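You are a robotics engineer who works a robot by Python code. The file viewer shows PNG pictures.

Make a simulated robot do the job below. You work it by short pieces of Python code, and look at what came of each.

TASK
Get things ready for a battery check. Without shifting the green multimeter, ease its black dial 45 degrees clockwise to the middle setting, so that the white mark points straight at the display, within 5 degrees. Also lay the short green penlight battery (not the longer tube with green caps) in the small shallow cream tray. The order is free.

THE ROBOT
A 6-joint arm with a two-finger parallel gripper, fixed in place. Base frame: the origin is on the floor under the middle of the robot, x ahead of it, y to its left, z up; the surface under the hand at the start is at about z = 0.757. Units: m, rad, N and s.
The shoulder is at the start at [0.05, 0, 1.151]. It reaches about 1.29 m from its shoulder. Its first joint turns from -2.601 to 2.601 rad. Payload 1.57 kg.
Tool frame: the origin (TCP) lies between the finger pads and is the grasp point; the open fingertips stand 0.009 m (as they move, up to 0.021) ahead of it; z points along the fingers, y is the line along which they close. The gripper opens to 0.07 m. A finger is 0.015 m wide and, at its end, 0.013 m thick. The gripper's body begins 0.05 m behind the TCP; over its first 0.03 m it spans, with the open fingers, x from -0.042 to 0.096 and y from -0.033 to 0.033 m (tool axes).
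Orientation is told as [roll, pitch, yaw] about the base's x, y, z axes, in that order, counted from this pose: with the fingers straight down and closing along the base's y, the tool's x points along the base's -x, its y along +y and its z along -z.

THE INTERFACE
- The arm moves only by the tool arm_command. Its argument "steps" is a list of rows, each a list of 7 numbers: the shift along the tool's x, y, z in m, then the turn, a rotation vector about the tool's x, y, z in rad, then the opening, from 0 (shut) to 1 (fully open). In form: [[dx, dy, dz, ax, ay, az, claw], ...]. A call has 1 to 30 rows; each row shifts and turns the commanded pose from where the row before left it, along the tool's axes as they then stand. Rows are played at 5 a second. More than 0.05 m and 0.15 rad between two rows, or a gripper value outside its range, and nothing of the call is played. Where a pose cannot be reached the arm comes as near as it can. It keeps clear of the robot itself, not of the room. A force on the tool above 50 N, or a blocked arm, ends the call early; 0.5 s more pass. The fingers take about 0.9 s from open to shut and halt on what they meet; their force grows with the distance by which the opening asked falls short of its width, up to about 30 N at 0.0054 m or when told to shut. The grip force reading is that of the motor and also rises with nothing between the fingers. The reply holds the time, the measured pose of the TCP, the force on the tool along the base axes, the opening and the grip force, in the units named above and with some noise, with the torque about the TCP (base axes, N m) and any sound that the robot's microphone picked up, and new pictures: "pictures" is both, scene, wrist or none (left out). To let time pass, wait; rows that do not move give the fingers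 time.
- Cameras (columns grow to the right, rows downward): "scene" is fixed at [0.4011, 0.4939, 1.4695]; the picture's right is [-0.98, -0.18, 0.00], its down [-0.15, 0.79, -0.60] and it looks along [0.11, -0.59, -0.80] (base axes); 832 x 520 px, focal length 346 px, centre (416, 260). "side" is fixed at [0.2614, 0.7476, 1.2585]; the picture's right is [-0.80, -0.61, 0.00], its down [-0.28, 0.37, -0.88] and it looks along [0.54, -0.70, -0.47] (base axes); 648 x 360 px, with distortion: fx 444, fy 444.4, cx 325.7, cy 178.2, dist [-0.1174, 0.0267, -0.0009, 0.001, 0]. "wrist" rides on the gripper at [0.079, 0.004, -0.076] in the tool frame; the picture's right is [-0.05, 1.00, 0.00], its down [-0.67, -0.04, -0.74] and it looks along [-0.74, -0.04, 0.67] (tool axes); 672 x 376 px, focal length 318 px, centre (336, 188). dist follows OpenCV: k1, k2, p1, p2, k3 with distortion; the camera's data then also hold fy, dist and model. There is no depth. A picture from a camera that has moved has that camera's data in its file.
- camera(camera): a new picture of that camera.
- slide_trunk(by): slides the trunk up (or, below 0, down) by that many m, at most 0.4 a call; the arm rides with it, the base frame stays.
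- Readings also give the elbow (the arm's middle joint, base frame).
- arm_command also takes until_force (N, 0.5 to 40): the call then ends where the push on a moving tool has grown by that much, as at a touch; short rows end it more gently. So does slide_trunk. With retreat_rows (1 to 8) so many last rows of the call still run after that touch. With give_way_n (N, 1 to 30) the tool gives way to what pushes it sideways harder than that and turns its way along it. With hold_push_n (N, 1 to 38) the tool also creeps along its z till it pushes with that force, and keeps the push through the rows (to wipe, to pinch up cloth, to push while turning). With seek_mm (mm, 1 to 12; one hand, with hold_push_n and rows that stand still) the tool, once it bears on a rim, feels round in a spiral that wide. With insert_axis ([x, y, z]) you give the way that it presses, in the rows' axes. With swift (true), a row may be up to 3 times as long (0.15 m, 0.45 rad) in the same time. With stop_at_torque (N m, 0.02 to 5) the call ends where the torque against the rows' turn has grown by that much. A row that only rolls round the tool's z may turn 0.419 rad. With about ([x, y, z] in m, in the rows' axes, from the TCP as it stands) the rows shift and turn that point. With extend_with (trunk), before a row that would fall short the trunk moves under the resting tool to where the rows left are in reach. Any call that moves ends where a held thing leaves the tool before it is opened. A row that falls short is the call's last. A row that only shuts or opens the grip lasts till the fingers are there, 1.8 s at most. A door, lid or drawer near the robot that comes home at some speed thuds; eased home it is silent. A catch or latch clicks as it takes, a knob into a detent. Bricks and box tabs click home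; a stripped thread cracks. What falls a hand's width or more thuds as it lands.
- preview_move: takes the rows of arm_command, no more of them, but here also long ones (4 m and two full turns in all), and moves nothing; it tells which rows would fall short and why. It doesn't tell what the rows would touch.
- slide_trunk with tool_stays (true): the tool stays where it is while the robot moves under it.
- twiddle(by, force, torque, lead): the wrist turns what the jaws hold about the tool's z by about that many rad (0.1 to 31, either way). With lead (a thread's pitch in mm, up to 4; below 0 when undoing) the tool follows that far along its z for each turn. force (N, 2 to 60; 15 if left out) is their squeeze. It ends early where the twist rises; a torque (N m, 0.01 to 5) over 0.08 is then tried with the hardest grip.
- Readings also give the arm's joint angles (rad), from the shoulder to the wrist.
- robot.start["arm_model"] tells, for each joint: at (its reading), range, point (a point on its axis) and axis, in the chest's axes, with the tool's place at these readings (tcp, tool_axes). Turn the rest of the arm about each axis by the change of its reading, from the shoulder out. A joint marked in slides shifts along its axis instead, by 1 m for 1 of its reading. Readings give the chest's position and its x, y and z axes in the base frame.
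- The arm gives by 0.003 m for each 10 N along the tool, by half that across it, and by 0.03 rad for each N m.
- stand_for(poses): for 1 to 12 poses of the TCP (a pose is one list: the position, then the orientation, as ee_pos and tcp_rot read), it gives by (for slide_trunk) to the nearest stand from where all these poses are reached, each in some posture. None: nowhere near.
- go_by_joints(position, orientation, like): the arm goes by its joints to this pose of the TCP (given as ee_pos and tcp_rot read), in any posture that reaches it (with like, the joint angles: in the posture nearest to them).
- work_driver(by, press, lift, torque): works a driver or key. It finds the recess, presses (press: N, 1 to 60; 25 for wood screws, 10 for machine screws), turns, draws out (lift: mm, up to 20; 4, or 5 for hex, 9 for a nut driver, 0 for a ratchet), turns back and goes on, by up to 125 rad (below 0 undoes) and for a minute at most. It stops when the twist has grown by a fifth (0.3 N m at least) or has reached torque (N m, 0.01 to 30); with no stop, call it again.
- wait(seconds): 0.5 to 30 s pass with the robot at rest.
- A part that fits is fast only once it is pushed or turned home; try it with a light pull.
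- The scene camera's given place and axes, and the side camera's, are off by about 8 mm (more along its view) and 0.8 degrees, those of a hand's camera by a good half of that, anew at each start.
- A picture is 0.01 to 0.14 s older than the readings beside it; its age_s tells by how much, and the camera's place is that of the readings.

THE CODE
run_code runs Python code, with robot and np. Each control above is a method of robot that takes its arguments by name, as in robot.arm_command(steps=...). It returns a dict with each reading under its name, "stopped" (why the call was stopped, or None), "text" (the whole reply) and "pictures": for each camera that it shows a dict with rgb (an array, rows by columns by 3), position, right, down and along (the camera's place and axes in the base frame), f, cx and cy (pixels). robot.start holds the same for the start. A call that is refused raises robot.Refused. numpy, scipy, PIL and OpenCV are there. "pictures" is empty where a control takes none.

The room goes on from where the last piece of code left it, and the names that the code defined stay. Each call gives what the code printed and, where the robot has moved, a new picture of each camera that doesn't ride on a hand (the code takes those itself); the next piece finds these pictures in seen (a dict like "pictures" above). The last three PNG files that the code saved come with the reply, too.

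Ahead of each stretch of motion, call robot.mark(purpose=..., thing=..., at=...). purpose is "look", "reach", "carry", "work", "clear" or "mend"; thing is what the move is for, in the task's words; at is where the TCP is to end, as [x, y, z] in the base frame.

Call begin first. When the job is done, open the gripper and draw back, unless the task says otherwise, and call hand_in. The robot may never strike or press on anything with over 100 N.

Request:
begin()

```text
The code runs in /workdir/runs/start0.
clock: 0.0
ee_pos: [0.6726, -0.046, 0.9653]
tcp_rot: [-0.002, -0.002, 0.001]
wrist_force: [0.0, 0.5, -0.4]
ft_torque: [0.01, 0.01, -0.01]
finger_gap: 0.0693
grip_force: 0.0
joint angles: [0.075, 0.0, 0.072, 0.072, 0.0, -1.569, -0.075]
elbow: [0.5721, -0.0397, 1.1496]
trunk travel left (down, up): [-0.646, 0.324]
chest position: [0.0004, 0.0, 1.151]
chest axes: [[1.0, -0.0002, -0.0001], [0.0002, 1.0, 0.0], [0.0001, 0.0, 1.0]]
at 0 s; pictures: scene, side
```

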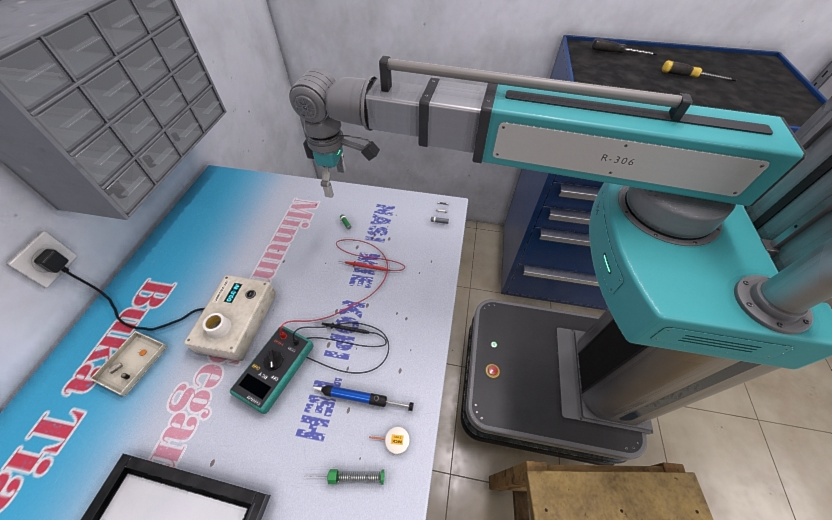

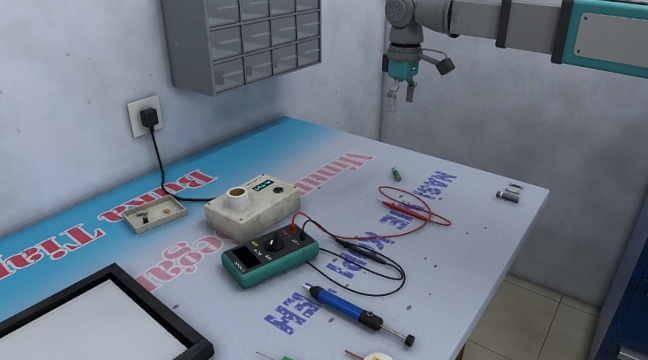

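```python
import cv2, json
from PIL import Image
print(robot.start.keys())
print(robot.start['text'])
print(robot.start['arm_model'])
P={}
for c in ['scene','side','wrist']:
    r=robot.camera(camera=c)
    P[c]=r['pictures'][c]
    print(c,{k:v for k,v in P[c].items() if k!='rgb'})
def crop(p,x0,y0,x1,y1,s,name):
    im=Image.fromarray(p['rgb'][y0:y1,x0:x1]).resize(((x1-x0)*s,(y1-y0)*s),Image.BICUBIC); im.save(name)
Image.fromarray(P['wrist']['rgb']).resize((1344,752),Image.BICUBIC).save('w.png')
crop(P['scene'],80,260,340,430,5,'a.png')
crop(P['side'],110,150,450,320,4,'b.png')
```

```text
dict_keys(['stopped', 'text', 'clock', 'ee_pos', 'tcp_rot', 'wrist_force', 'ft_torque', 'finger_gap', 'grip_force', 'joint angles', 'elbow', 'trunk travel left (down, up)', 'chest position', 'chest axes', 'pictures', 'arm_model'])
clock: 0.0
ee_pos: [0.6726, -0.046, 0.9653]
tcp_rot: [-0.002, -0.002, 0.001]
wrist_force: [0.0, 0.5, -0.4]
ft_torque: [0.01, 0.01, -0.01]
finger_gap: 0.0693
grip_force: 0.0
joint angles: [0.075, 0.0, 0.072, 0.072, 0.0, -1.569, -0.075]
elbow: [0.5721, -0.0397, 1.1496]
trunk travel left (down, up): [-0.646, 0.324]
chest position: [0.0004, 0.0, 1.151]
chest axes: [[1.0, -0.0002, -0.0001], [0.0002, 1.0, 0.0], [0.0001, 0.0, 1.0]]
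{'at': [0.07575, 0.0, 0.07243, 0.07243, -0.00035, -1.56957, -0.07522], 'range': [[-2.56563, 2.56563], [0.0, 0.0], [0.0, 0.31416], [0.0, 0.31416], [-2.86234, 2.86234], [-2.00713, 2.00713], [-3.00197, 3.00197]], 'point': [[0.0499, 0.0, -0.1098], [0.0499, 0.0, 0.0002], [0.4811, -0.0327, 0.0002], [0.5732, -0.0397, 0.0002], [0.5732, -0.0397, 0.0002], [0.6729, -0.0473, 0.0002], [0.673, -0.0473, -0.0648]], 'axis': [[0.0001, 0.0, -1.0], [0.0, 0.0, 0.0], [0.9971, -0.0756, 0.0001], [0.9971, -0.0756, 0.0001], [0.9971, -0.0756, 0.0001], [-0.0756, -0.9971, 0.0004], [0.0012, -0.0005, -1.0]], 'slides': [False, False, True, True, False, False, False], 'tcp': [0.6732, -0.0473, -0.1859], 'tool_axes': [[-1.0, 0.0004, -0.0012], [0.0004, 1.0, -0.0005], [0.0012, -0.0005, -1.0]]}
scene {'position': array([0.4011, 0.4939, 1.4695]), 'right': array([-0.9831, -0.1832,  0.    ]), 'down': array([-0.147 ,  0.7887, -0.597 ]), 'along': array([ 0.1094, -0.5868, -0.8023]), 'f': 345.6, 'cx': 416.0, 'cy': 260.0, 'age_s': 0.049}
side {'position': array([0.2614, 0.7476, 1.2585]), 'right': array([-0.7951, -0.6065,  0.    ]), 'down': array([-0.2828,  0.3708, -0.8846]), 'along': array([ 0.5365, -0.7033, -0.4663]), 'f': 444.0, 'cx': 325.7, 'cy': 178.2, 'fy': 444.4, 'dist': array([-0.1174,  0.0267, -0.0009,  0.001 ,  0.    ]), 'model': 'radial', 'age_s': 0.037}
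wrist {'position': array([ 0.5944, -0.0427,  1.04  ]), 'right': array([ 0.0538,  0.9986, -0.0012]), 'down': array([ 0.6648, -0.0349,  0.7462]), 'along': array([ 0.745 , -0.041 , -0.6658]), 'f': 317.8, 'cx': 336.0, 'cy': 188.0, 'age_s': 0.046}
at 0 s; pictures: w.png, a.png, b.png
```

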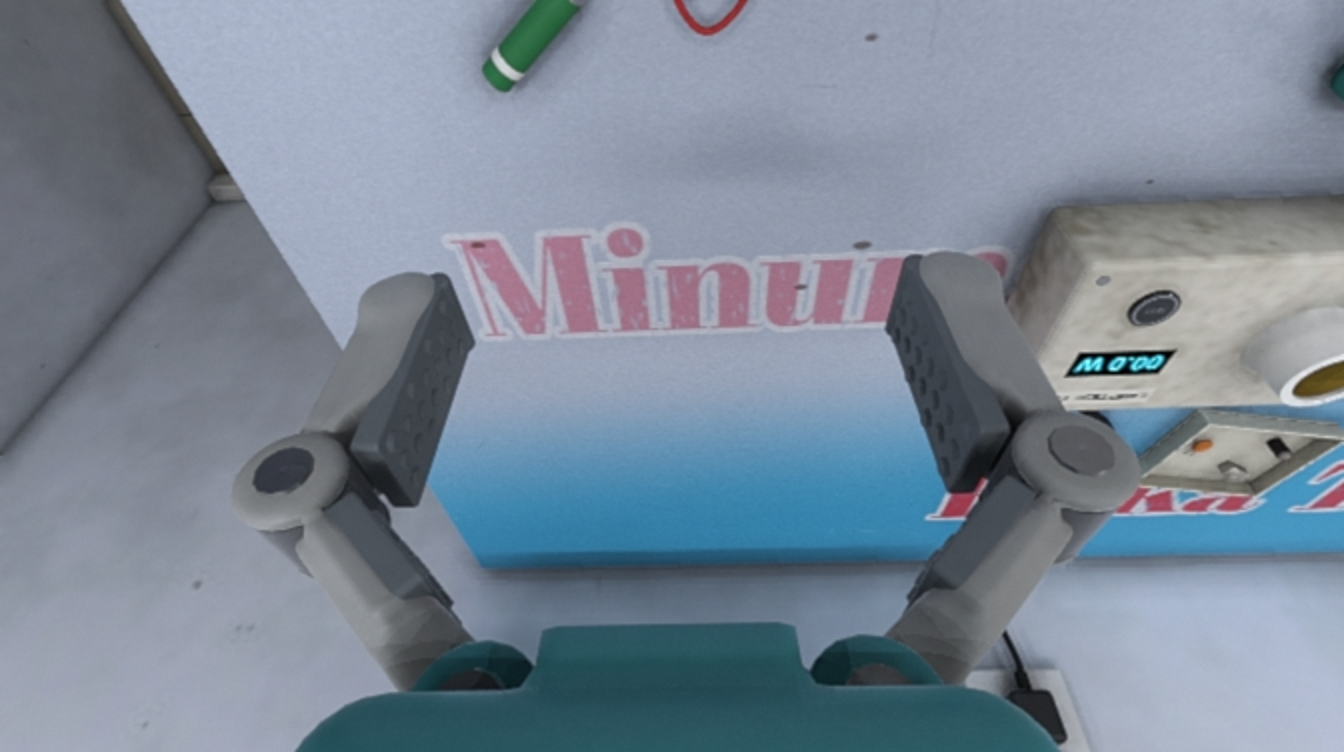

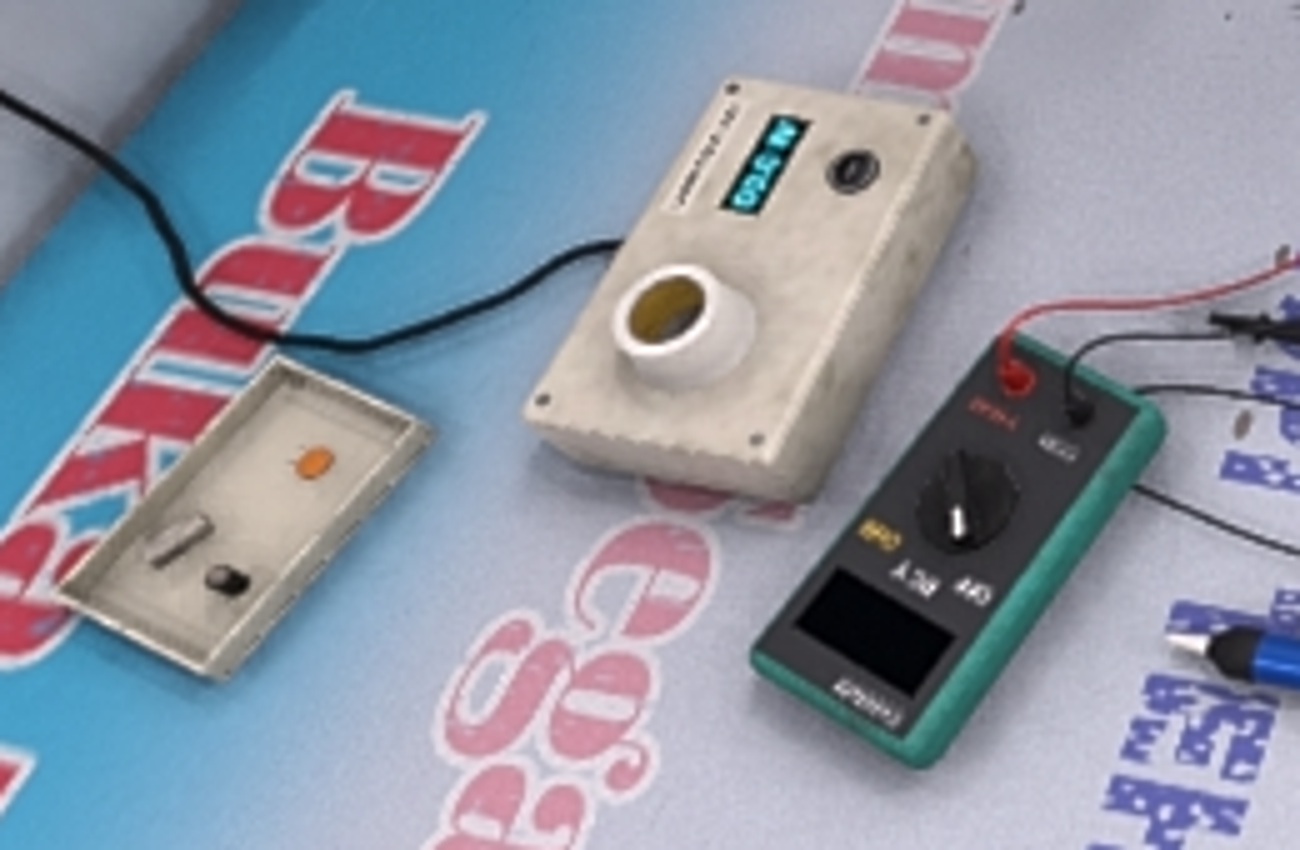

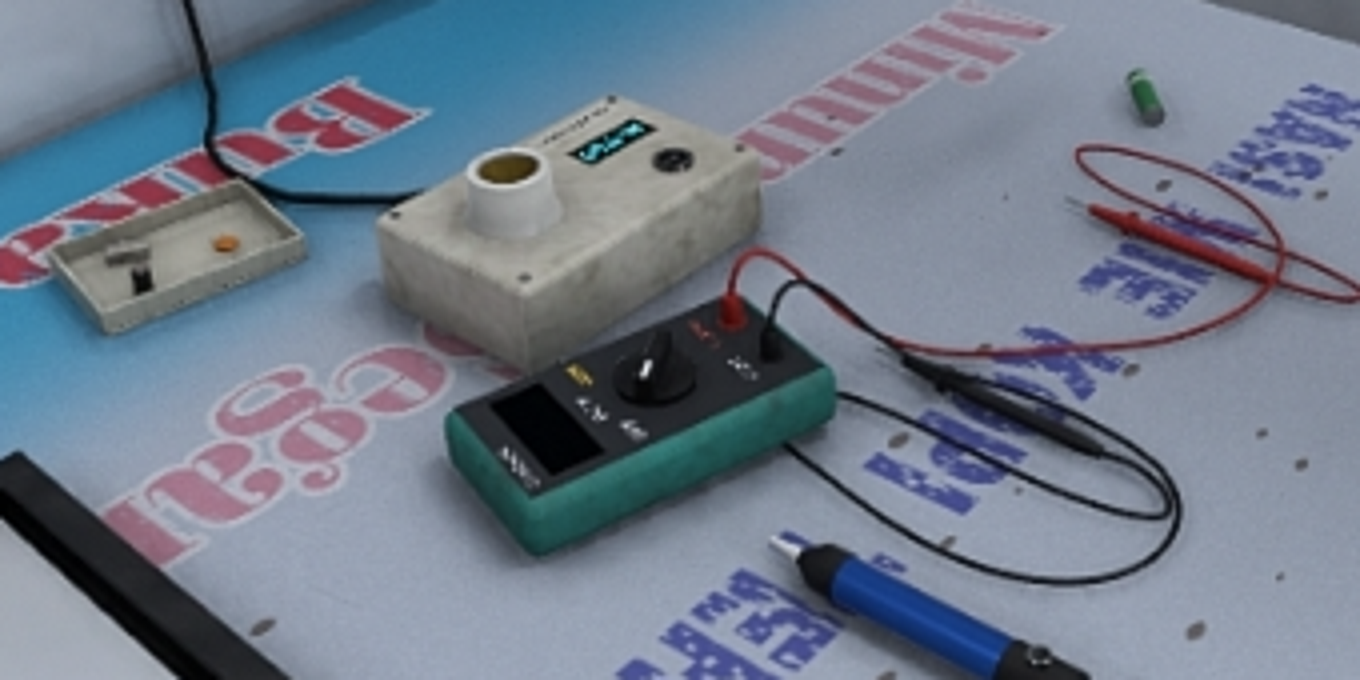

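```python
from scipy.spatial.transform import Rotation as Rot
def avg(c,n=8):
    ps=[robot.camera(camera=c)['pictures'][c] for _ in range(n)]
    p=dict(ps[0]); p['rgb']=np.mean([q['rgb'].astype(float) for q in ps],0).round().astype(np.uint8)
    for k in ['position','right','down','along']:
        p[k]=np.mean([q[k] for q in ps],0)
    return p
def ray(p,u,v):
    if 'dist' in p:
        K=np.array([[p['f'],0,p['cx']],[0,p['fy'],p['cy']],[0,0,1]])
        x,y=cv2.undistortPoints(np.array([[[u,v]]],float),K,np.array(p['dist']))[0,0]
    else:
        x,y=(u-p['cx'])/p['f'],(v-p['cy'])/p['f']
    d=p['along']+x*p['right']+y*p['down']
    return d/np.linalg.norm(d)
def onz(p,u,v,z):
    d=ray(p,u,v); return p['position']+d*(z-p['position'][2])/d[2]
def proj(p,X):
    X=np.atleast_2d(X)-p['position']
    x=X@p['right']/(X@p['along']); y=X@p['down']/(X@p['along'])
    if 'dist' in p:
        k1,k2,p1,p2,k3=p['dist']; r2=x*x+y*y; s=1+k1*r2+k2*r2**2+k3*r2**3
        x,y=x*s+2*p1*x*y+p2*(r2+2*x*x), y*s+p1*(r2+2*y*y)+2*p2*x*y
        return np.c_[p['cx']+p['f']*x,p['cy']+p['fy']*y]
    return np.c_[p['cx']+p['f']*x,p['cy']+p['f']*y]
def tri(obs):
    A=np.zeros((3,3));b=np.zeros(3)
    for p,u,v in obs:
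        d=ray(p,u,v);M=np.eye(3)-np.outer(d,d);A+=M;b+=M@p['position']
    X=np.linalg.solve(A,b)
    return X,[ (proj(p,X)[0]-[u,v]).round(1) for p,u,v in obs]
def crop(p,x0,y0,x1,y1,s,name,gamma=1.0,grid=10):
    a=p['rgb'][y0:y1,x0:x1].astype(float)/255
    a=(a**gamma*255).astype(np.uint8)
    a=cv2.resize(a,None,fx=s,fy=s,interpolation=cv2.INTER_CUBIC)
    if grid:
        for x in range((x0//grid+1)*grid,x1,grid):
            X=int((x-x0+0.5)*s); cv2.line(a,(X,0),(X,8),(255,255,0),1); cv2.putText(a,str(x),(X-12,20),0,0.4,(255,255,0),1)
        for y in range((y0//grid+1)*grid,y1,grid):
            Y=int((y-y0+0.5)*s); cv2.line(a,(0,Y),(8,Y),(255,255,0),1); cv2.putText(a,str(y),(10,Y+4),0,0.4,(255,255,0),1)
    Image.fromarray(a).save(name)
S0=avg('scene');D0=avg('side');W0=avg('wrist')
crop(S0,220,315,325,420,10,'a.png',0.6)
crop(D0,215,205,330,295,10,'b.png',0.6)
crop(S0,260,180,460,290,6,'c.png',0.9)
print(robot.camera(camera='wrist')['text'])
```

```text
taken
at 0 s; pictures: a.png, b.png, c.png
```

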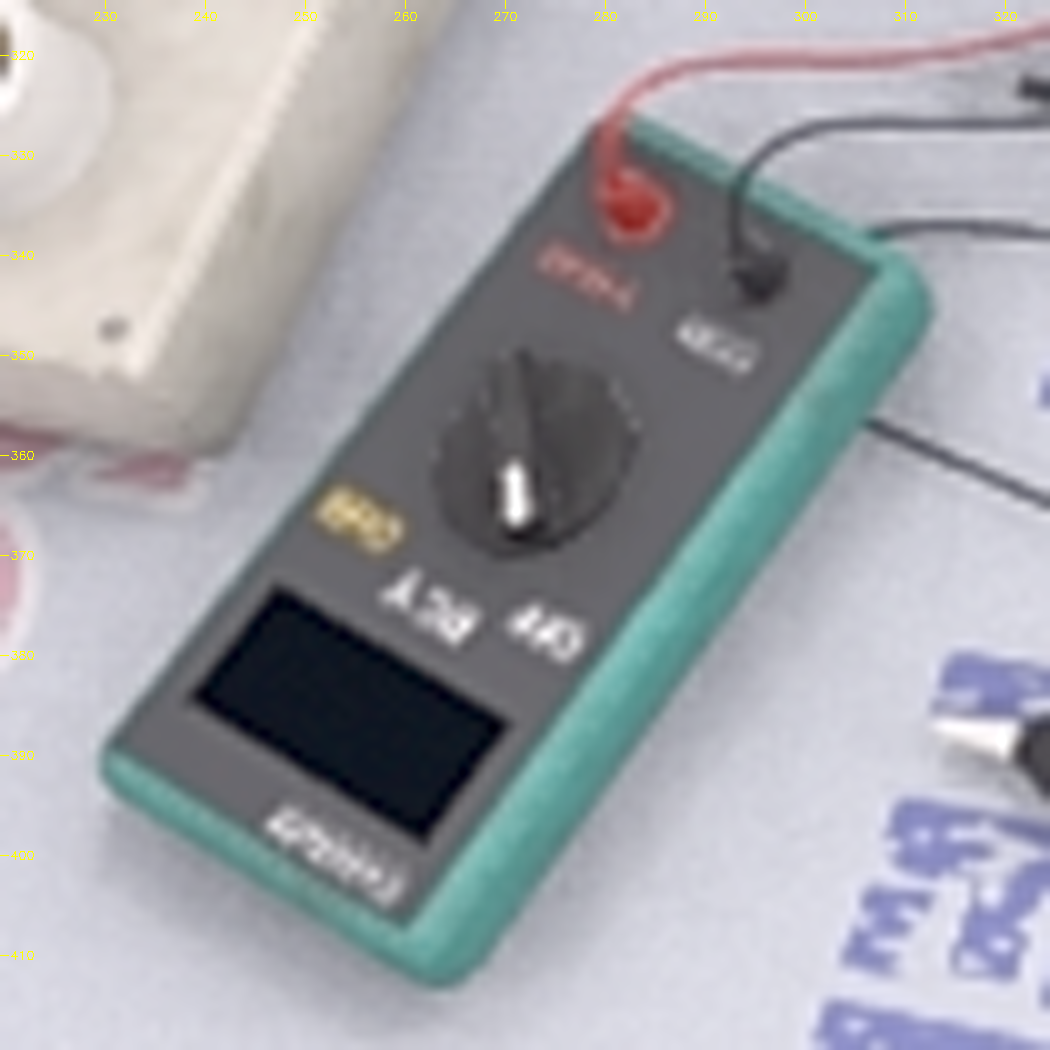

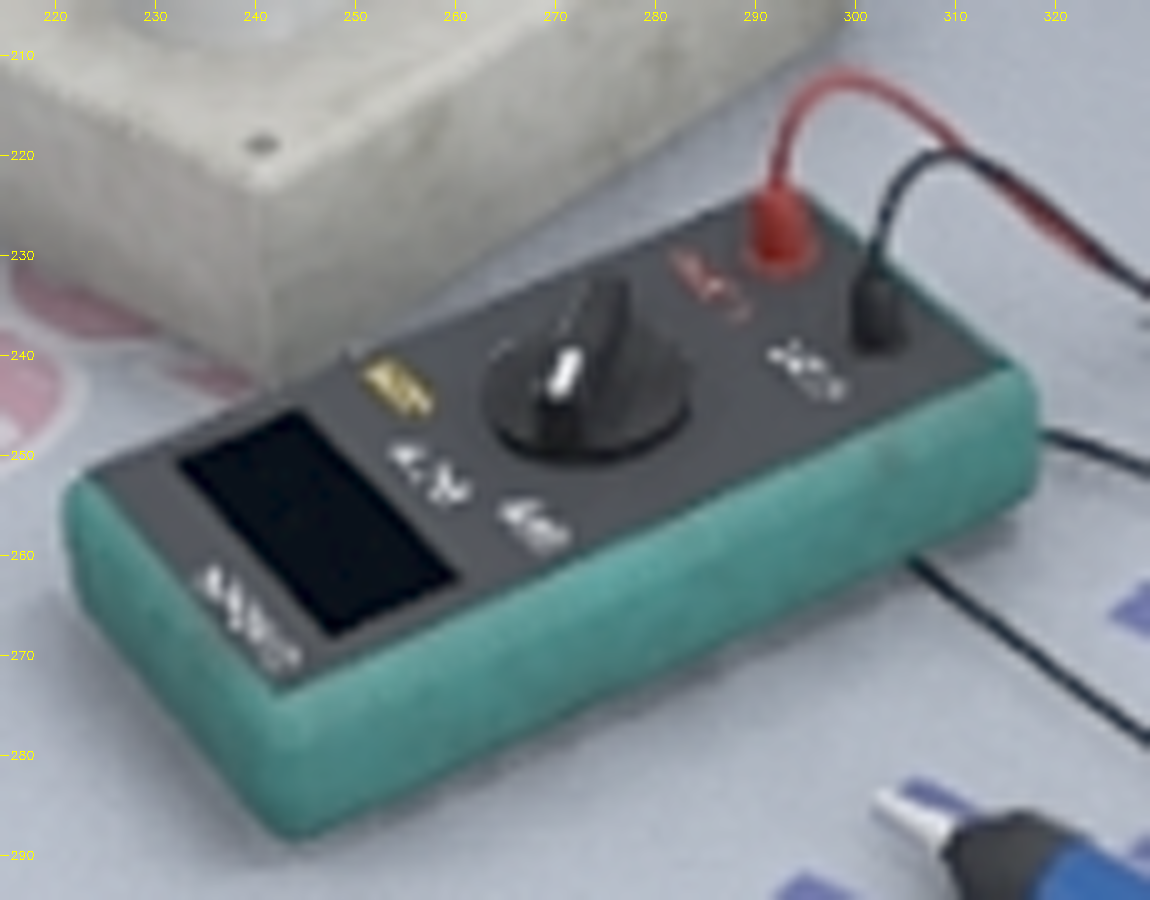

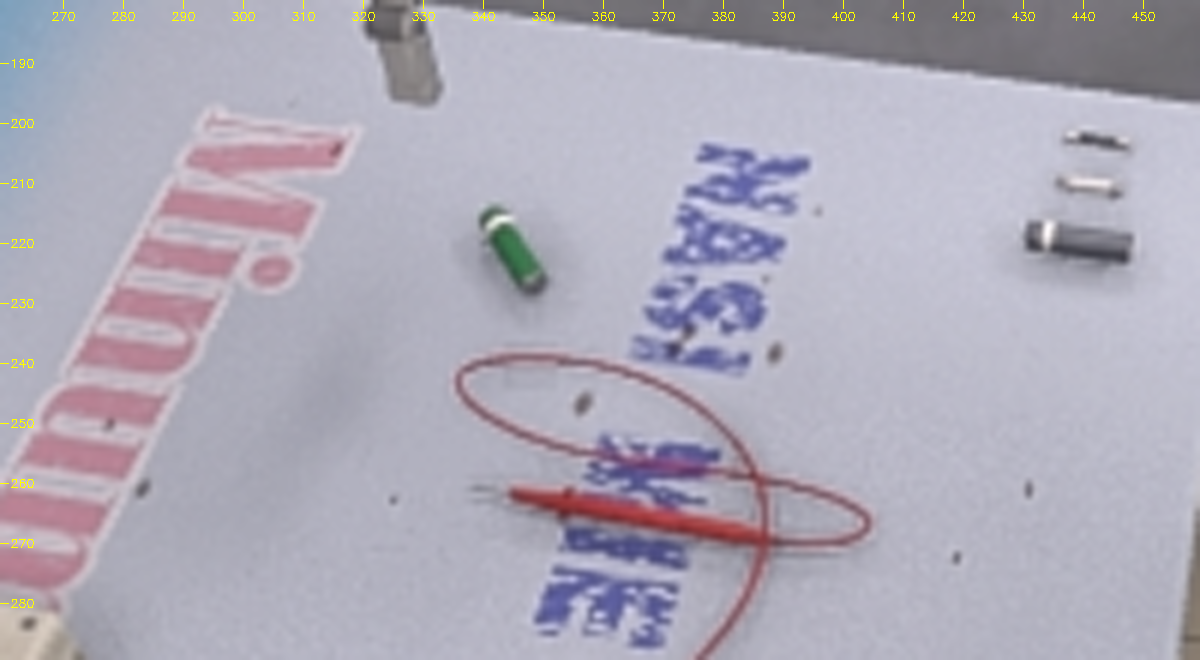

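```python
crop(S0,85,265,285,405,6,'a.png',0.9)
crop(D0,115,160,315,250,6,'b.png',0.8)
crop(D0,300,140,460,245,7,'c.png',0.8)
```

```text
at 0 s; pictures: a.png, b.png, c.png
```

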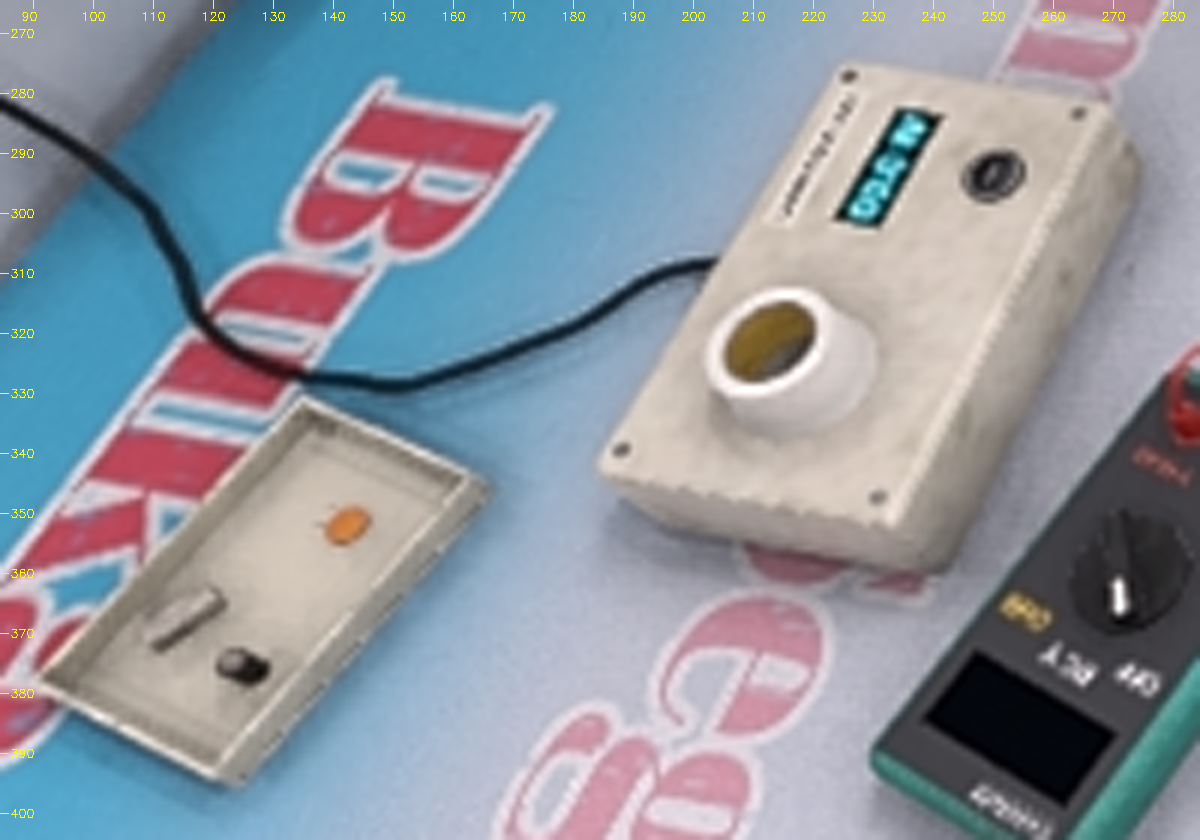

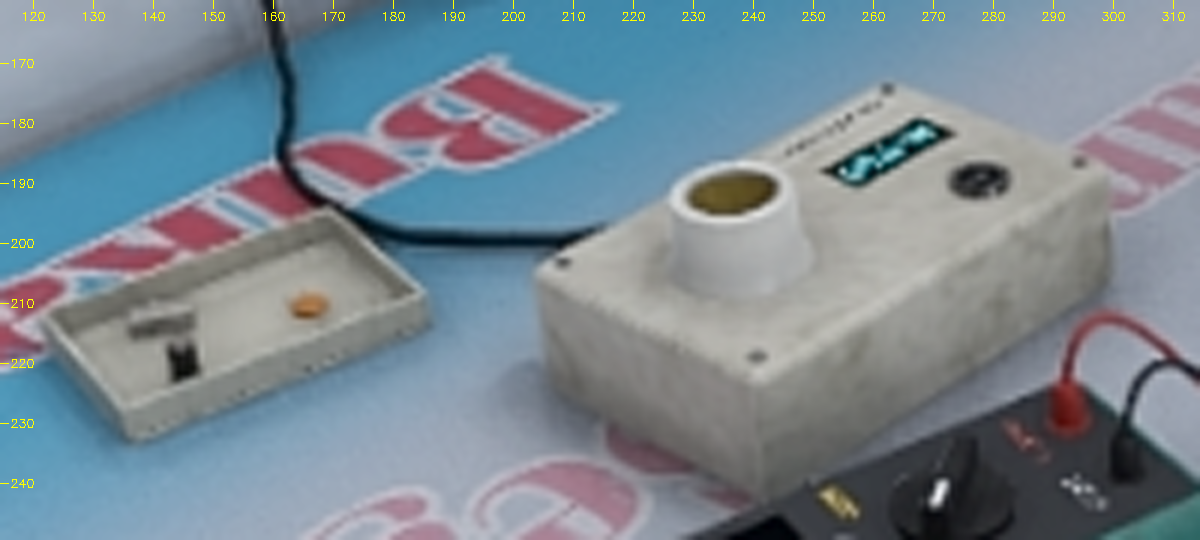

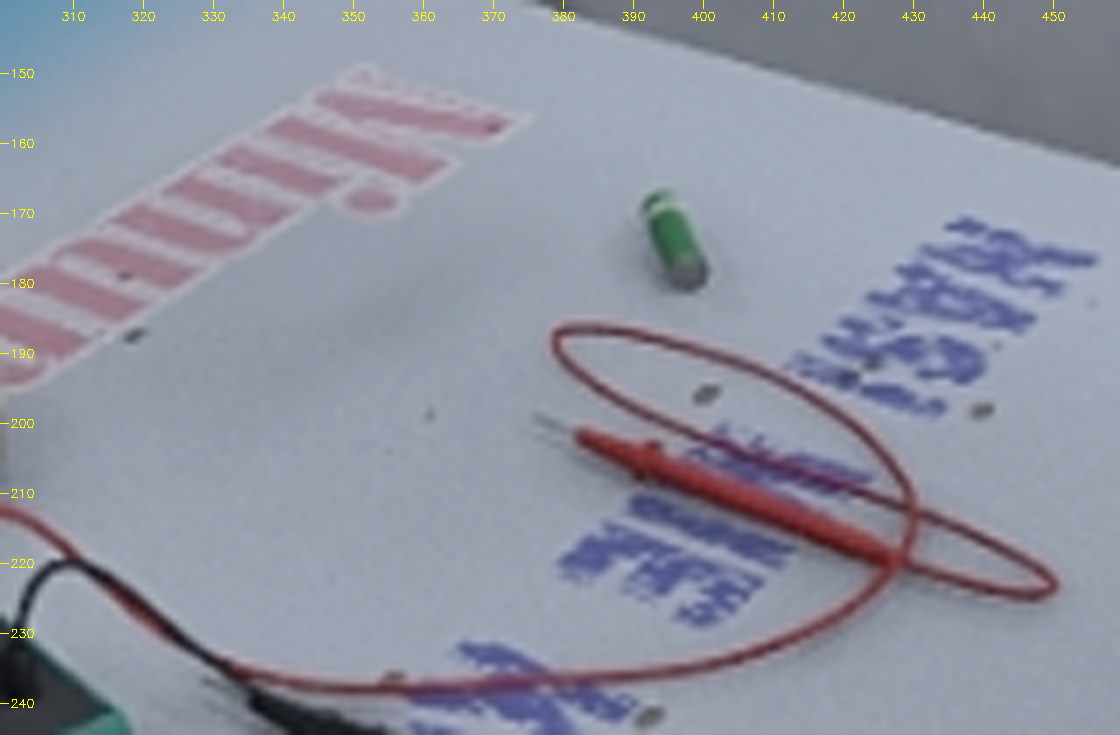

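```python
crop(W0,210,0,470,180,5,'a.png',0.9)
crop(W0,480,70,672,270,6,'b.png',0.8)
```

```text
at 0 s; pictures: a.png, b.png
```

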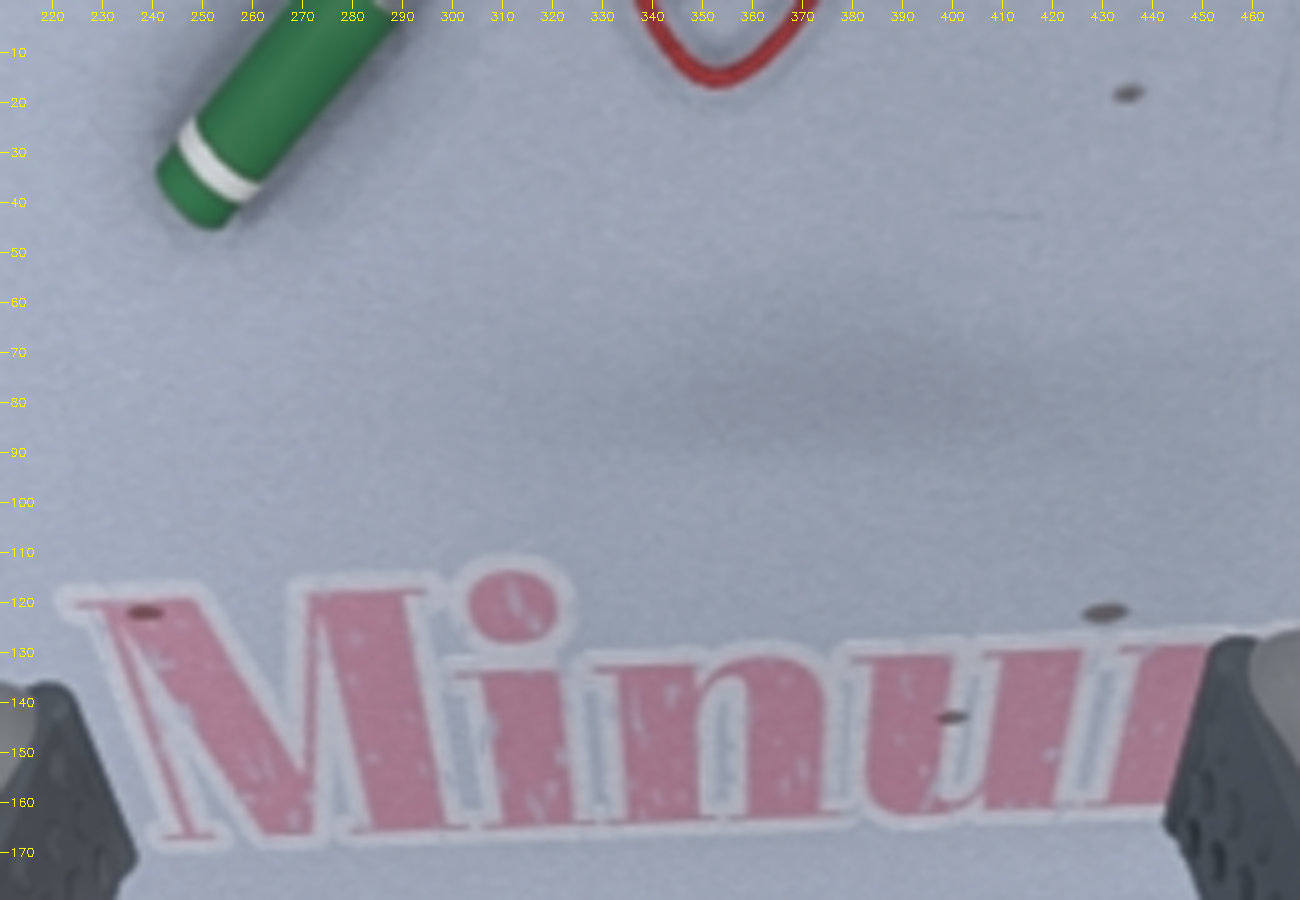

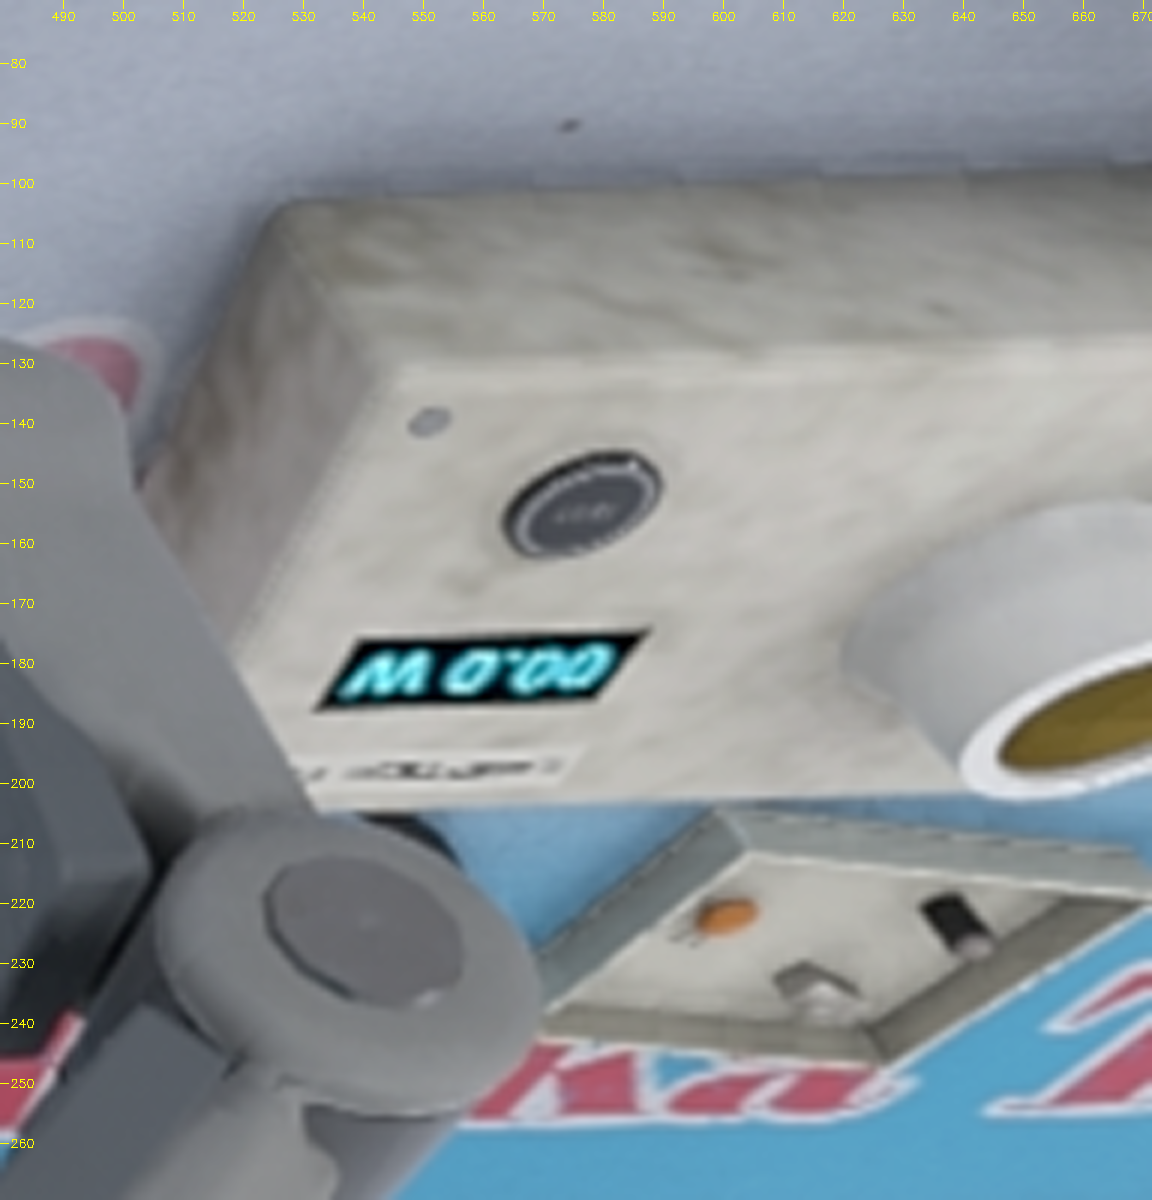

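```python
from scipy.optimize import least_squares
def cc(x0,y0,s): return lambda X,Y:(x0+X/s,y0+Y/s)
sc=cc(260,180,6); sa=cc(85,265,6); sm=cc(220,315,10)
dc=cc(300,140,7); db=cc(115,160,6); dm=cc(215,205,10)
wa=cc(210,0,5); wb=cc(480,70,6)
L={
'A':{'S':sc(337,149),'D':dc(493,127),'W0':wa(145,612)},
'B':{'S':sc(142,488),'D':dc(134,336),'W0':wa(1105,613)},
'C':{'S':sc(110,424),'D':dc(125,275),'W0':wa(952,717)},
'D':{'S':sc(393,499),'D':dc(430,414),'W0':wa(1128,93)},
'E':{'S':sc(270,270),'D':dc(370,201),'W0':wa(512,607)},
'K':{'S':sc(583,403),'D':dc(706,394)},
'L':{'S':sc(775,353),'D':dc(982,410)},
'M':{'S':sa(1130,268),'W0':wb(569,125)},
'Bt':{'S':sa(548,108),'D':db(613,108)},
'F':{'S':sa(1078,113),'D':db(1079,162),'W0':wb(429,422)},
'G':{'S':sa(849,76),'D':db(887,89)},
'H':{'S':sa(621,450),'D':db(562,262)},
'I':{'S':sa(878,497),'D':db(757,356)},
'orange':{'S':sa(348,525),'D':db(308,305),'W0':wb(728,916)},
'd1':{'S':sm(277,585),'D':dm(298,408)},
'd2':{'S':sm(512,722),'D':dm(462,577)},
'd3':{'S':sm(427,845),'D':dm(335,638)},
'd4':{'S':sm(190,698),'D':dm(177,461)},
't1':{'S':sa(303,398),'D':db(328,210)},
't2':{'S':sa(478,475),'D':db(422,295),'W0':wb(750,850)},
't3':{'S':sa(222,778),'D':db(122,408)},
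't4':{'S':sa(42,680),'D':db(45,318),'W0':wb(878,1068)},
'mark':{'S':sm(515,494),'D':dm(565,373)},
'bcap':{'S':sa(233,661),'D':db(181,342),'W0':wb(975,943)},
}
table=['A','B','C','D','E','K','L','M','Bt']
CAM={'S':S0,'D':D0,'W0':W0}
def adj(p,x,local=False):
    q=dict(p); B=np.c_[p['right'],p['down'],p['along']]
    B2=B@Rot.from_rotvec(x[3:6]).as_matrix()
    q['position']=p['position']+B@x[:3]; q['right'],q['down'],q['along']=B2.T
    return q
def BA(L,table,extra=None,verbose=True):
    names=list(L)
    X0=np.array([tri([(CAM[c],*uv) for c,uv in L[n].items()])[0] for n in names])
    def cams(x): return {c:adj(p,x[0:6] if c=='S' else x[6:12] if c=='D' else x[12:18]) for c,p in CAM.items()}
    def f(x):
        C=cams(x); X=x[19:].reshape(-1,3); r=[]
        for n,Xi in zip(names,X):
            for c,uv in L[n].items(): r+=list((proj(C[c],Xi)[0]-uv)/(0.4 if c in 'SD' else 0.8))
            if n in table: r.append((Xi[2]-x[18])/0.0003)
        s=np.array([.005,.005,.008,.008,.008,.008])
        r+=list(x[0:6]/s)+list(x[6:12]/s)+list(x[12:18]/(s*0.55))+[(x[18]-0.757)/0.002]
        if extra: r+=extra(dict(zip(names,X)),x,C)
        return np.array(r)
    o=least_squares(f,np.r_[np.zeros(18),0.757,X0.ravel()],loss='soft_l1',x_scale=0.01)
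    x=o.x; C=cams(x); X=dict(zip(names,x[19:].reshape(-1,3)))
    if verbose:
        print('cost',o.cost,'\n',x[:18].reshape(3,6).round(4),x[18])
        for n in names: print(n,X[n].round(4),{c:(proj(C[c],X[n])[0]-uv).round(1).tolist() for c,uv in L[n].items()})
    return x,C,X
x,C,X=BA(L,table)
zt=x[18]
for nm,c,uv in [('plus end S','S',sc(491,216)),('minus end S','S',sc(535,283)),('plus D','D',dc(657,203)),('minus D','D',dc(688,273)),('plus W','W0',wa(185,205)),('band W','W0',wa(220,160)),('top W','W0',wa(330,0))]:
    print(nm,onz(C[c],*uv,zt+0.007).round(4))
```

```text
cost 8.12249381434114 
 [[ 0.0068  0.0012  0.0008 -0.0081  0.0078 -0.0011]
 [-0.0015  0.0028 -0.0004 -0.0029  0.0044  0.0048]
 [-0.0005  0.0004  0.0045 -0.001   0.0002 -0.002 ]] 0.7578359563909491
A [ 0.8004 -0.1591  0.7578] {'S': [-0.1, 0.0], 'D': [0.1, 0.0], 'W0': [-0.0, 0.0]}
B [0.8111 0.047  0.7578] {'S': [0.0, 0.0], 'D': [0.0, -0.2], 'W0': [0.2, 0.0]}
C [0.8385 0.0169 0.7579] {'S': [0.0, -0.1], 'D': [-0.1, 0.2], 'W0': [0.0, 0.0]}
D [0.7052 0.0326 0.7579] {'S': [0.2, -0.1], 'D': [-0.2, 0.1], 'W0': [-0.1, 0.0]}
E [ 0.8032 -0.0801  0.7578] {'S': [0.1, -0.1], 'D': [-0.0, 0.1], 'W0': [0.1, 0.1]}
K [ 0.6414 -0.0313  0.7578] {'S': [-0.0, 0.0], 'D': [0.0, -0.0]}
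L [ 0.5657 -0.0745  0.7578] {'S': [-0.1, 0.0], 'D': [0.1, 0.0]}
M [0.7794 0.1809 0.7579] {'S': [-0.0, 0.1], 'W0': [-0.2, -0.2]}
Bt [1.0389 0.1558 0.7578] {'S': [0.0, 0.1], 'D': [0.0, -0.2]}
F [0.7984 0.1452 0.8081] {'S': [-0.0, 0.0], 'D': [-0.0, -0.1], 'W0': [-0.0, -0.1]}
G [0.8908 0.1453 0.8076] {'S': [0.0, -0.0], 'D': [-0.0, -0.0]}
H [0.8913 0.2979 0.8075] {'S': [0.1, -0.0], 'D': [-0.1, -0.0]}
I [0.7989 0.2975 0.8072] {'S': [0.0, -0.0], 'D': [-0.0, -0.0]}
orange [1.0033 0.3275 0.7625] {'S': [0.0, -0.0], 'D': [0.0, 0.1], 'W0': [0.0, 0.4]}
d1 [0.7527 0.3351 0.7899] {'S': [0.0, -0.0], 'D': [-0.0, -0.0]}
d2 [0.6967 0.3515 0.79  ] {'S': [-0.1, 0.0], 'D': [0.1, 0.0]}
d3 [0.7027 0.3753 0.7896] {'S': [0.1, -0.0], 'D': [-0.1, -0.0]}
d4 [0.7593 0.3581 0.7891] {'S': [0.1, -0.0], 'D': [-0.1, -0.0]}
t1 [1.0423 0.2897 0.7705] {'S': [0.1, -0.0], 'D': [-0.1, -0.0]}
t2 [0.9631 0.3053 0.7712] {'S': [-0.3, 0.2], 'D': [0.5, 0.0], 'W0': [-0.1, -0.0]}
t3 [0.9791 0.4136 0.7752] {'S': [-0.3, 0.1], 'D': [0.7, 0.1]}
t4 [1.0629 0.3954 0.7691] {'S': [0.1, 0.0], 'D': [-0.2, -0.3], 'W0': [-0.0, -1.0]}
mark [0.7074 0.3139 0.8052] {'S': [0.1, -0.0], 'D': [-0.1, -0.0]}
bcap [1.0017 0.3786 0.7734] {'S': [0.1, -0.2], 'D': [-0.1, 0.3], 'W0': [0.2, 0.4]}
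plus end S [ 0.7113 -0.1247  0.7648]
minus end S [ 0.6793 -0.0887  0.7648]
plus D [ 0.714  -0.1279  0.7648]
minus D [ 0.6798 -0.0882  0.7648]
plus W [ 0.7123 -0.1258  0.7648]
band W [ 0.7053 -0.118   0.7648]
top W [ 0.6824 -0.0951  0.7648]
at 0 s; pictures: none, as the robot has not moved
```

```python
for nm,s,d in [('cab near',(126,218),(214,95)),('cab far',(225,113),(321,60)),('cab back',(70,207),(173,87)),('socket',sa(770,340),db(731,192)),('crystal',sa(185,610),db(160,312)),('bar back',sm(522,362),dm(610,285)),('bar front',sm(517,535),dm(557,403)),('redloop',sm(660,72),dm(830,78)),('plug',(50,260),(149,117))]:
    print(nm,tri([(C['S'],*s),(C['D'],*d)]))
R0=np.diag([-1.,1,-1])
def Rtool(rpy): return Rot.from_euler('xyz',rpy).as_matrix()@R0
def rowsfor(p0,Rm0,wps):
    rows=[];p=np.array(p0,float);Rm=Rm0
    for q,Rq,g in wps:
        rows.append([*(Rm.T@(np.array(q)-p)),*Rot.from_matrix(Rm.T@Rq).as_rotvec(),g]); p=np.array(q,float);Rm=Rq
    return [[float(v) for v in r] for r in rows]
st=robot.start
rows=rowsfor(st['ee_pos'],Rtool(st['tcp_rot']),[([0.68,-0.07,0.93],Rtool([0,0,-0.4]),.6),([0.696,-0.1075,0.86],Rtool([0,0,-0.846]),.6),([0.696,-0.1075,0.78],Rtool([0,0,-0.846]),.6),([0.75,0,0.9],Rtool([0,0,-0.5]),.6),([1.0125,0.35,0.9],Rtool([0,0,-0.19]),.6),([1.0125,0.35,0.78],Rtool([0,0,-0.19]),.6),([0.71,0.3,0.9],Rtool([0,0,-1.07]),.6),([0.71,0.3,0.81],Rtool([0,0,-1.07]),.6),([0.71,0.3,0.81],Rtool([0,0,-1.86]),.6)])
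print(robot.preview_move(steps=rows)['text'])
print(robot.stand_for(poses=[[0.696,-0.1075,0.78,0,0,-0.846],[0.75,0,0.9,0,0,-0.5],[1.0125,0.35,0.78,0,0,-0.19]])['text'])
```

```text
cab near (array([1.04712588, 0.12884792, 0.95610198]), [array([-0.4,  0.1]), array([0.2, 0.1])])
cab far (array([ 1.02355812, -0.23744871,  0.96956889]), [array([ 0.3, -0. ]), array([-0.3, -0.1])])
cab back (array([1.21098418, 0.11604035, 0.94204585]), [array([-5.9,  0.6]), array([3.5, 1.1])])
socket (array([0.84595948, 0.26087835, 0.83240456]), [array([-0.1,  0.1]), array([0.1, 0. ])])
crystal (array([1.03568921, 0.36578897, 0.7663941 ]), [array([-0.4,  0.1]), array([0.2, 0.1])])
bar back (array([0.71832846, 0.28908142, 0.80477951]), [array([-0.5,  0.2]), array([0.5, 0.1])])
bar front (array([0.70321296, 0.32106508, 0.80506478]), [array([ 0.3, -0.1]), array([-0.4, -0.1])])
redloop (array([0.71061068, 0.23291602, 0.82193863]), [array([-1.9,  0.6]), array([2. , 0.3])])
plug (array([1.1885142 , 0.22019287, 0.90129382]), [array([ 0.5, -0. ]), array([-0.3, -0.1])])
would fall short: row 1, 2, 3, 4, 5, 6, 7, 8, 9 (row 1: the arm can't take that pose from this posture; short by 0.043 m and 0.384 rad; no clear posture reaches the last pose from here; with extend_with the robot looks for a place from which the rows are in reach)
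by: None
at 0 s; pictures: scene, side
```

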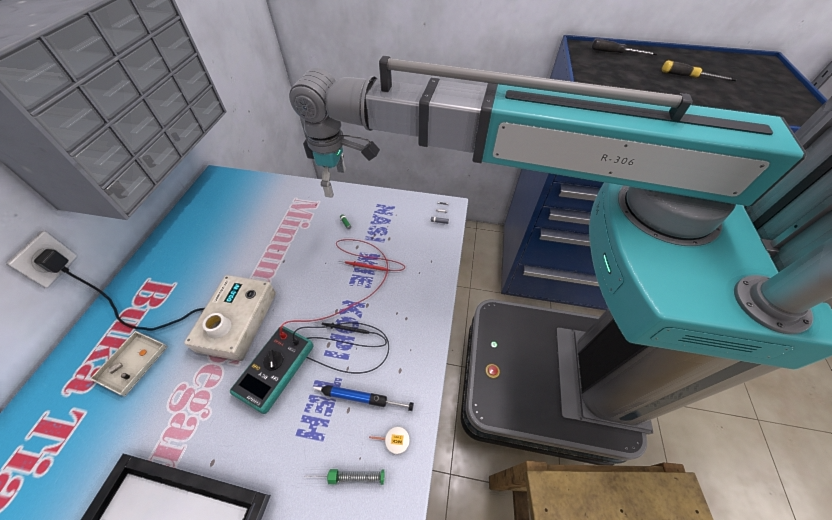

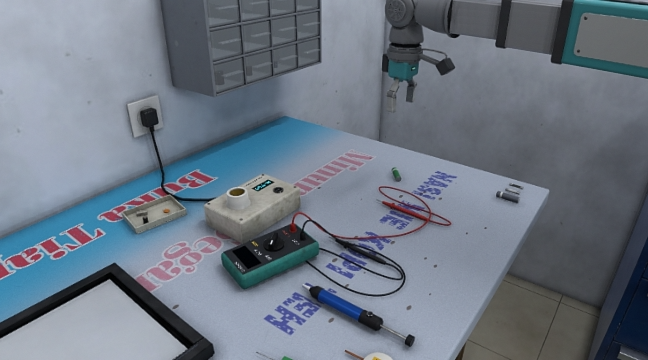

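```python
z0=st['ee_pos'][2]
def pv(wps,**k):
    r=robot.preview_move(steps=rowsfor(st['ee_pos'],Rtool(st['tcp_rot']),wps),**k); print(r['text']); return r
r=pv([([0.696,-0.1075,z0],Rtool([0,0,-0.846]),.6)]); print(r.keys())
pv([([0.696,-0.1075,z0],Rtool([0,0,-0.846]),.6),([1.0125,0.35,z0],Rtool([0,0,-0.19]),.6),([0.71,0.3,z0],Rtool([0,0,-1.07]),.6),([0.71,0.3,z0],Rtool([0,0,-1.86]),.6)])
for dz in [0.002,0.005,0.01,0.02,0.03,0.04,0.06,0.1,-0.01,-0.03,-0.06]:
    print(dz,end=' '); pv([([0.6726,-0.046,z0-dz],Rtool([0,0,0]),.6)])
for dz in [0,0.05,0.1,0.18]:
    print(dz,robot.stand_for(poses=[[0.696,-0.1075,z0-dz,0,0,-0.846]])['text'])
```

```text
every row is in reach
dict_keys(['stopped', 'text', 'every row is in reach', 'pictures'])
would fall short: row 2, 3, 4 (row 2: the arm can't take that pose from this posture; short by 0.117 m and 0.14 rad; another posture of the arm reaches the last pose; with extend_with the robot looks for a place from which the rows are in reach)
0.002 every row is in reach
0.005 would fall short: row 1 (row 1: the arm can't take that pose from this posture; short by 0.005 m and 0.0 rad; no clear posture reaches the last pose from here; with extend_with the robot looks for a place from which the rows are in reach)
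0.01 would fall short: row 1 (row 1: the arm can't take that pose from this posture; short by 0.01 m and 0.0 rad; no clear posture reaches the last pose from here; with extend_with the robot looks for a place from which the rows are in reach)
0.02 would fall short: row 1 (row 1: the arm can't take that pose from this posture; short by 0.02 m and 0.0 rad; no clear posture reaches the last pose from here; with extend_with the robot looks for a place from which the rows are in reach)
0.03 would fall short: row 1 (row 1: the arm can't take that pose from this posture; short by 0.03 m and 0.0 rad; no clear posture reaches the last pose from here; with extend_with the robot looks for a place from which the rows are in reach)
0.04 would fall short: row 1 (row 1: the arm can't take that pose from this posture; short by 0.039 m and 0.0 rad; no clear posture reaches the last pose from here; with extend_with the robot looks for a place from which the rows are in reach)
0.06 would fall short: row 1 (row 1: the arm can't take that pose from this posture; short by 0.06 m and 0.0 rad; no clear posture reaches the last pose from here; with extend_with the robot looks for a place from which the rows are in reach)
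0.1 would fall short: row 1 (row 1: the arm can't take that pose from this posture; short by 0.1 m and 0.0 rad; the last pose is in reach with the trunk moved by -0.1 m; with extend_with the robot looks for a place from which the rows are in reach)
-0.01 would fall short: row 1 (row 1: the arm can't take that pose from this posture; short by 0.01 m and 0.0 rad; no clear posture reaches the last pose from here; with extend_with the robot looks for a place from which the rows are in reach)
-0.03 would fall short: row 1 (row 1: the arm can't take that pose from this posture; short by 0.03 m and 0.0 rad; no clear posture reaches the last pose from here; with extend_with the robot looks for a place from which the rows are in reach)
-0.06 would fall short: row 1 (row 1: the arm can't take that pose from this posture; short by 0.06 m and 0.0 rad; no clear posture reaches the last pose from here; with extend_with the robot looks for a place from which the rows are in reach)
0 by: 0.0
0.05 by: None
0.1 by: -0.1
0.18 by: None
at 0 s; pictures: scene, side
```

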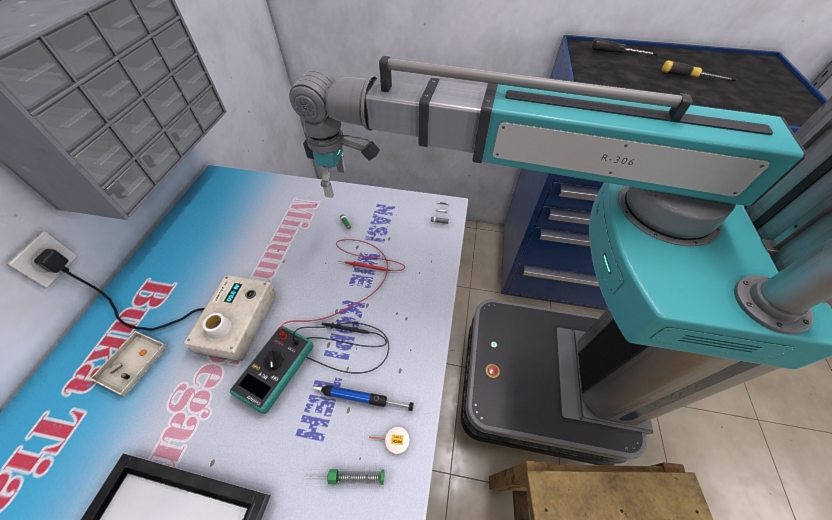

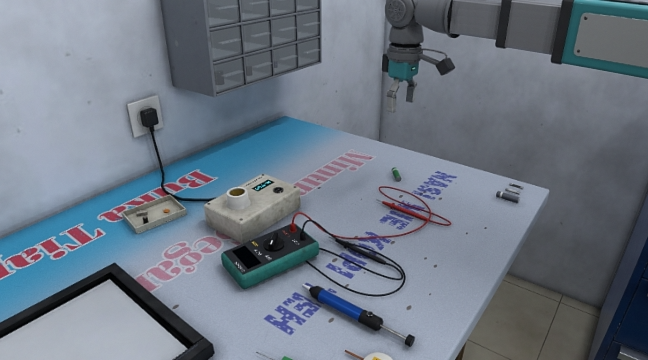

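```python
def line(a,b,ya,yb,n,g=.6):
    return [(np.array(a)+(np.array(b)-np.array(a))*t,Rtool([0,0,ya+(yb-ya)*t]),g) for t in np.linspace(0,1,n+1)[1:]]
pv(line([0.6726,-0.046,z0],[1.0125,0.35,z0],0,-0.19,20))
for xy in [(1.0125,0.35),(0.98,0.35),(0.95,0.33),(0.9,0.3),(0.71,0.3),(1.05,0.35)]:
    print(xy,robot.stand_for(poses=[[*xy,z0,0,0,-0.19]])['text'],robot.stand_for(poses=[[*xy,z0-0.2,0,0,-0.19]])['text'])
pv(line([0.6726,-0.046,z0],[0.71,0.3,z0],0,-1.07,10)+line([0.71,0.3,z0],[0.71,0.3,z0],-1.07,-1.86,6))
```

```text
every row is in reach
(1.0125, 0.35) by: 0.0 by: -0.2
(0.98, 0.35) by: 0.0 by: -0.2
(0.95, 0.33) by: 0.0 by: -0.2
(0.9, 0.3) by: 0.0 by: -0.2
(0.71, 0.3) by: 0.0 by: -0.2
(1.05, 0.35) by: None by: None
every row is in reach
at 0 s; pictures: scene, side
```

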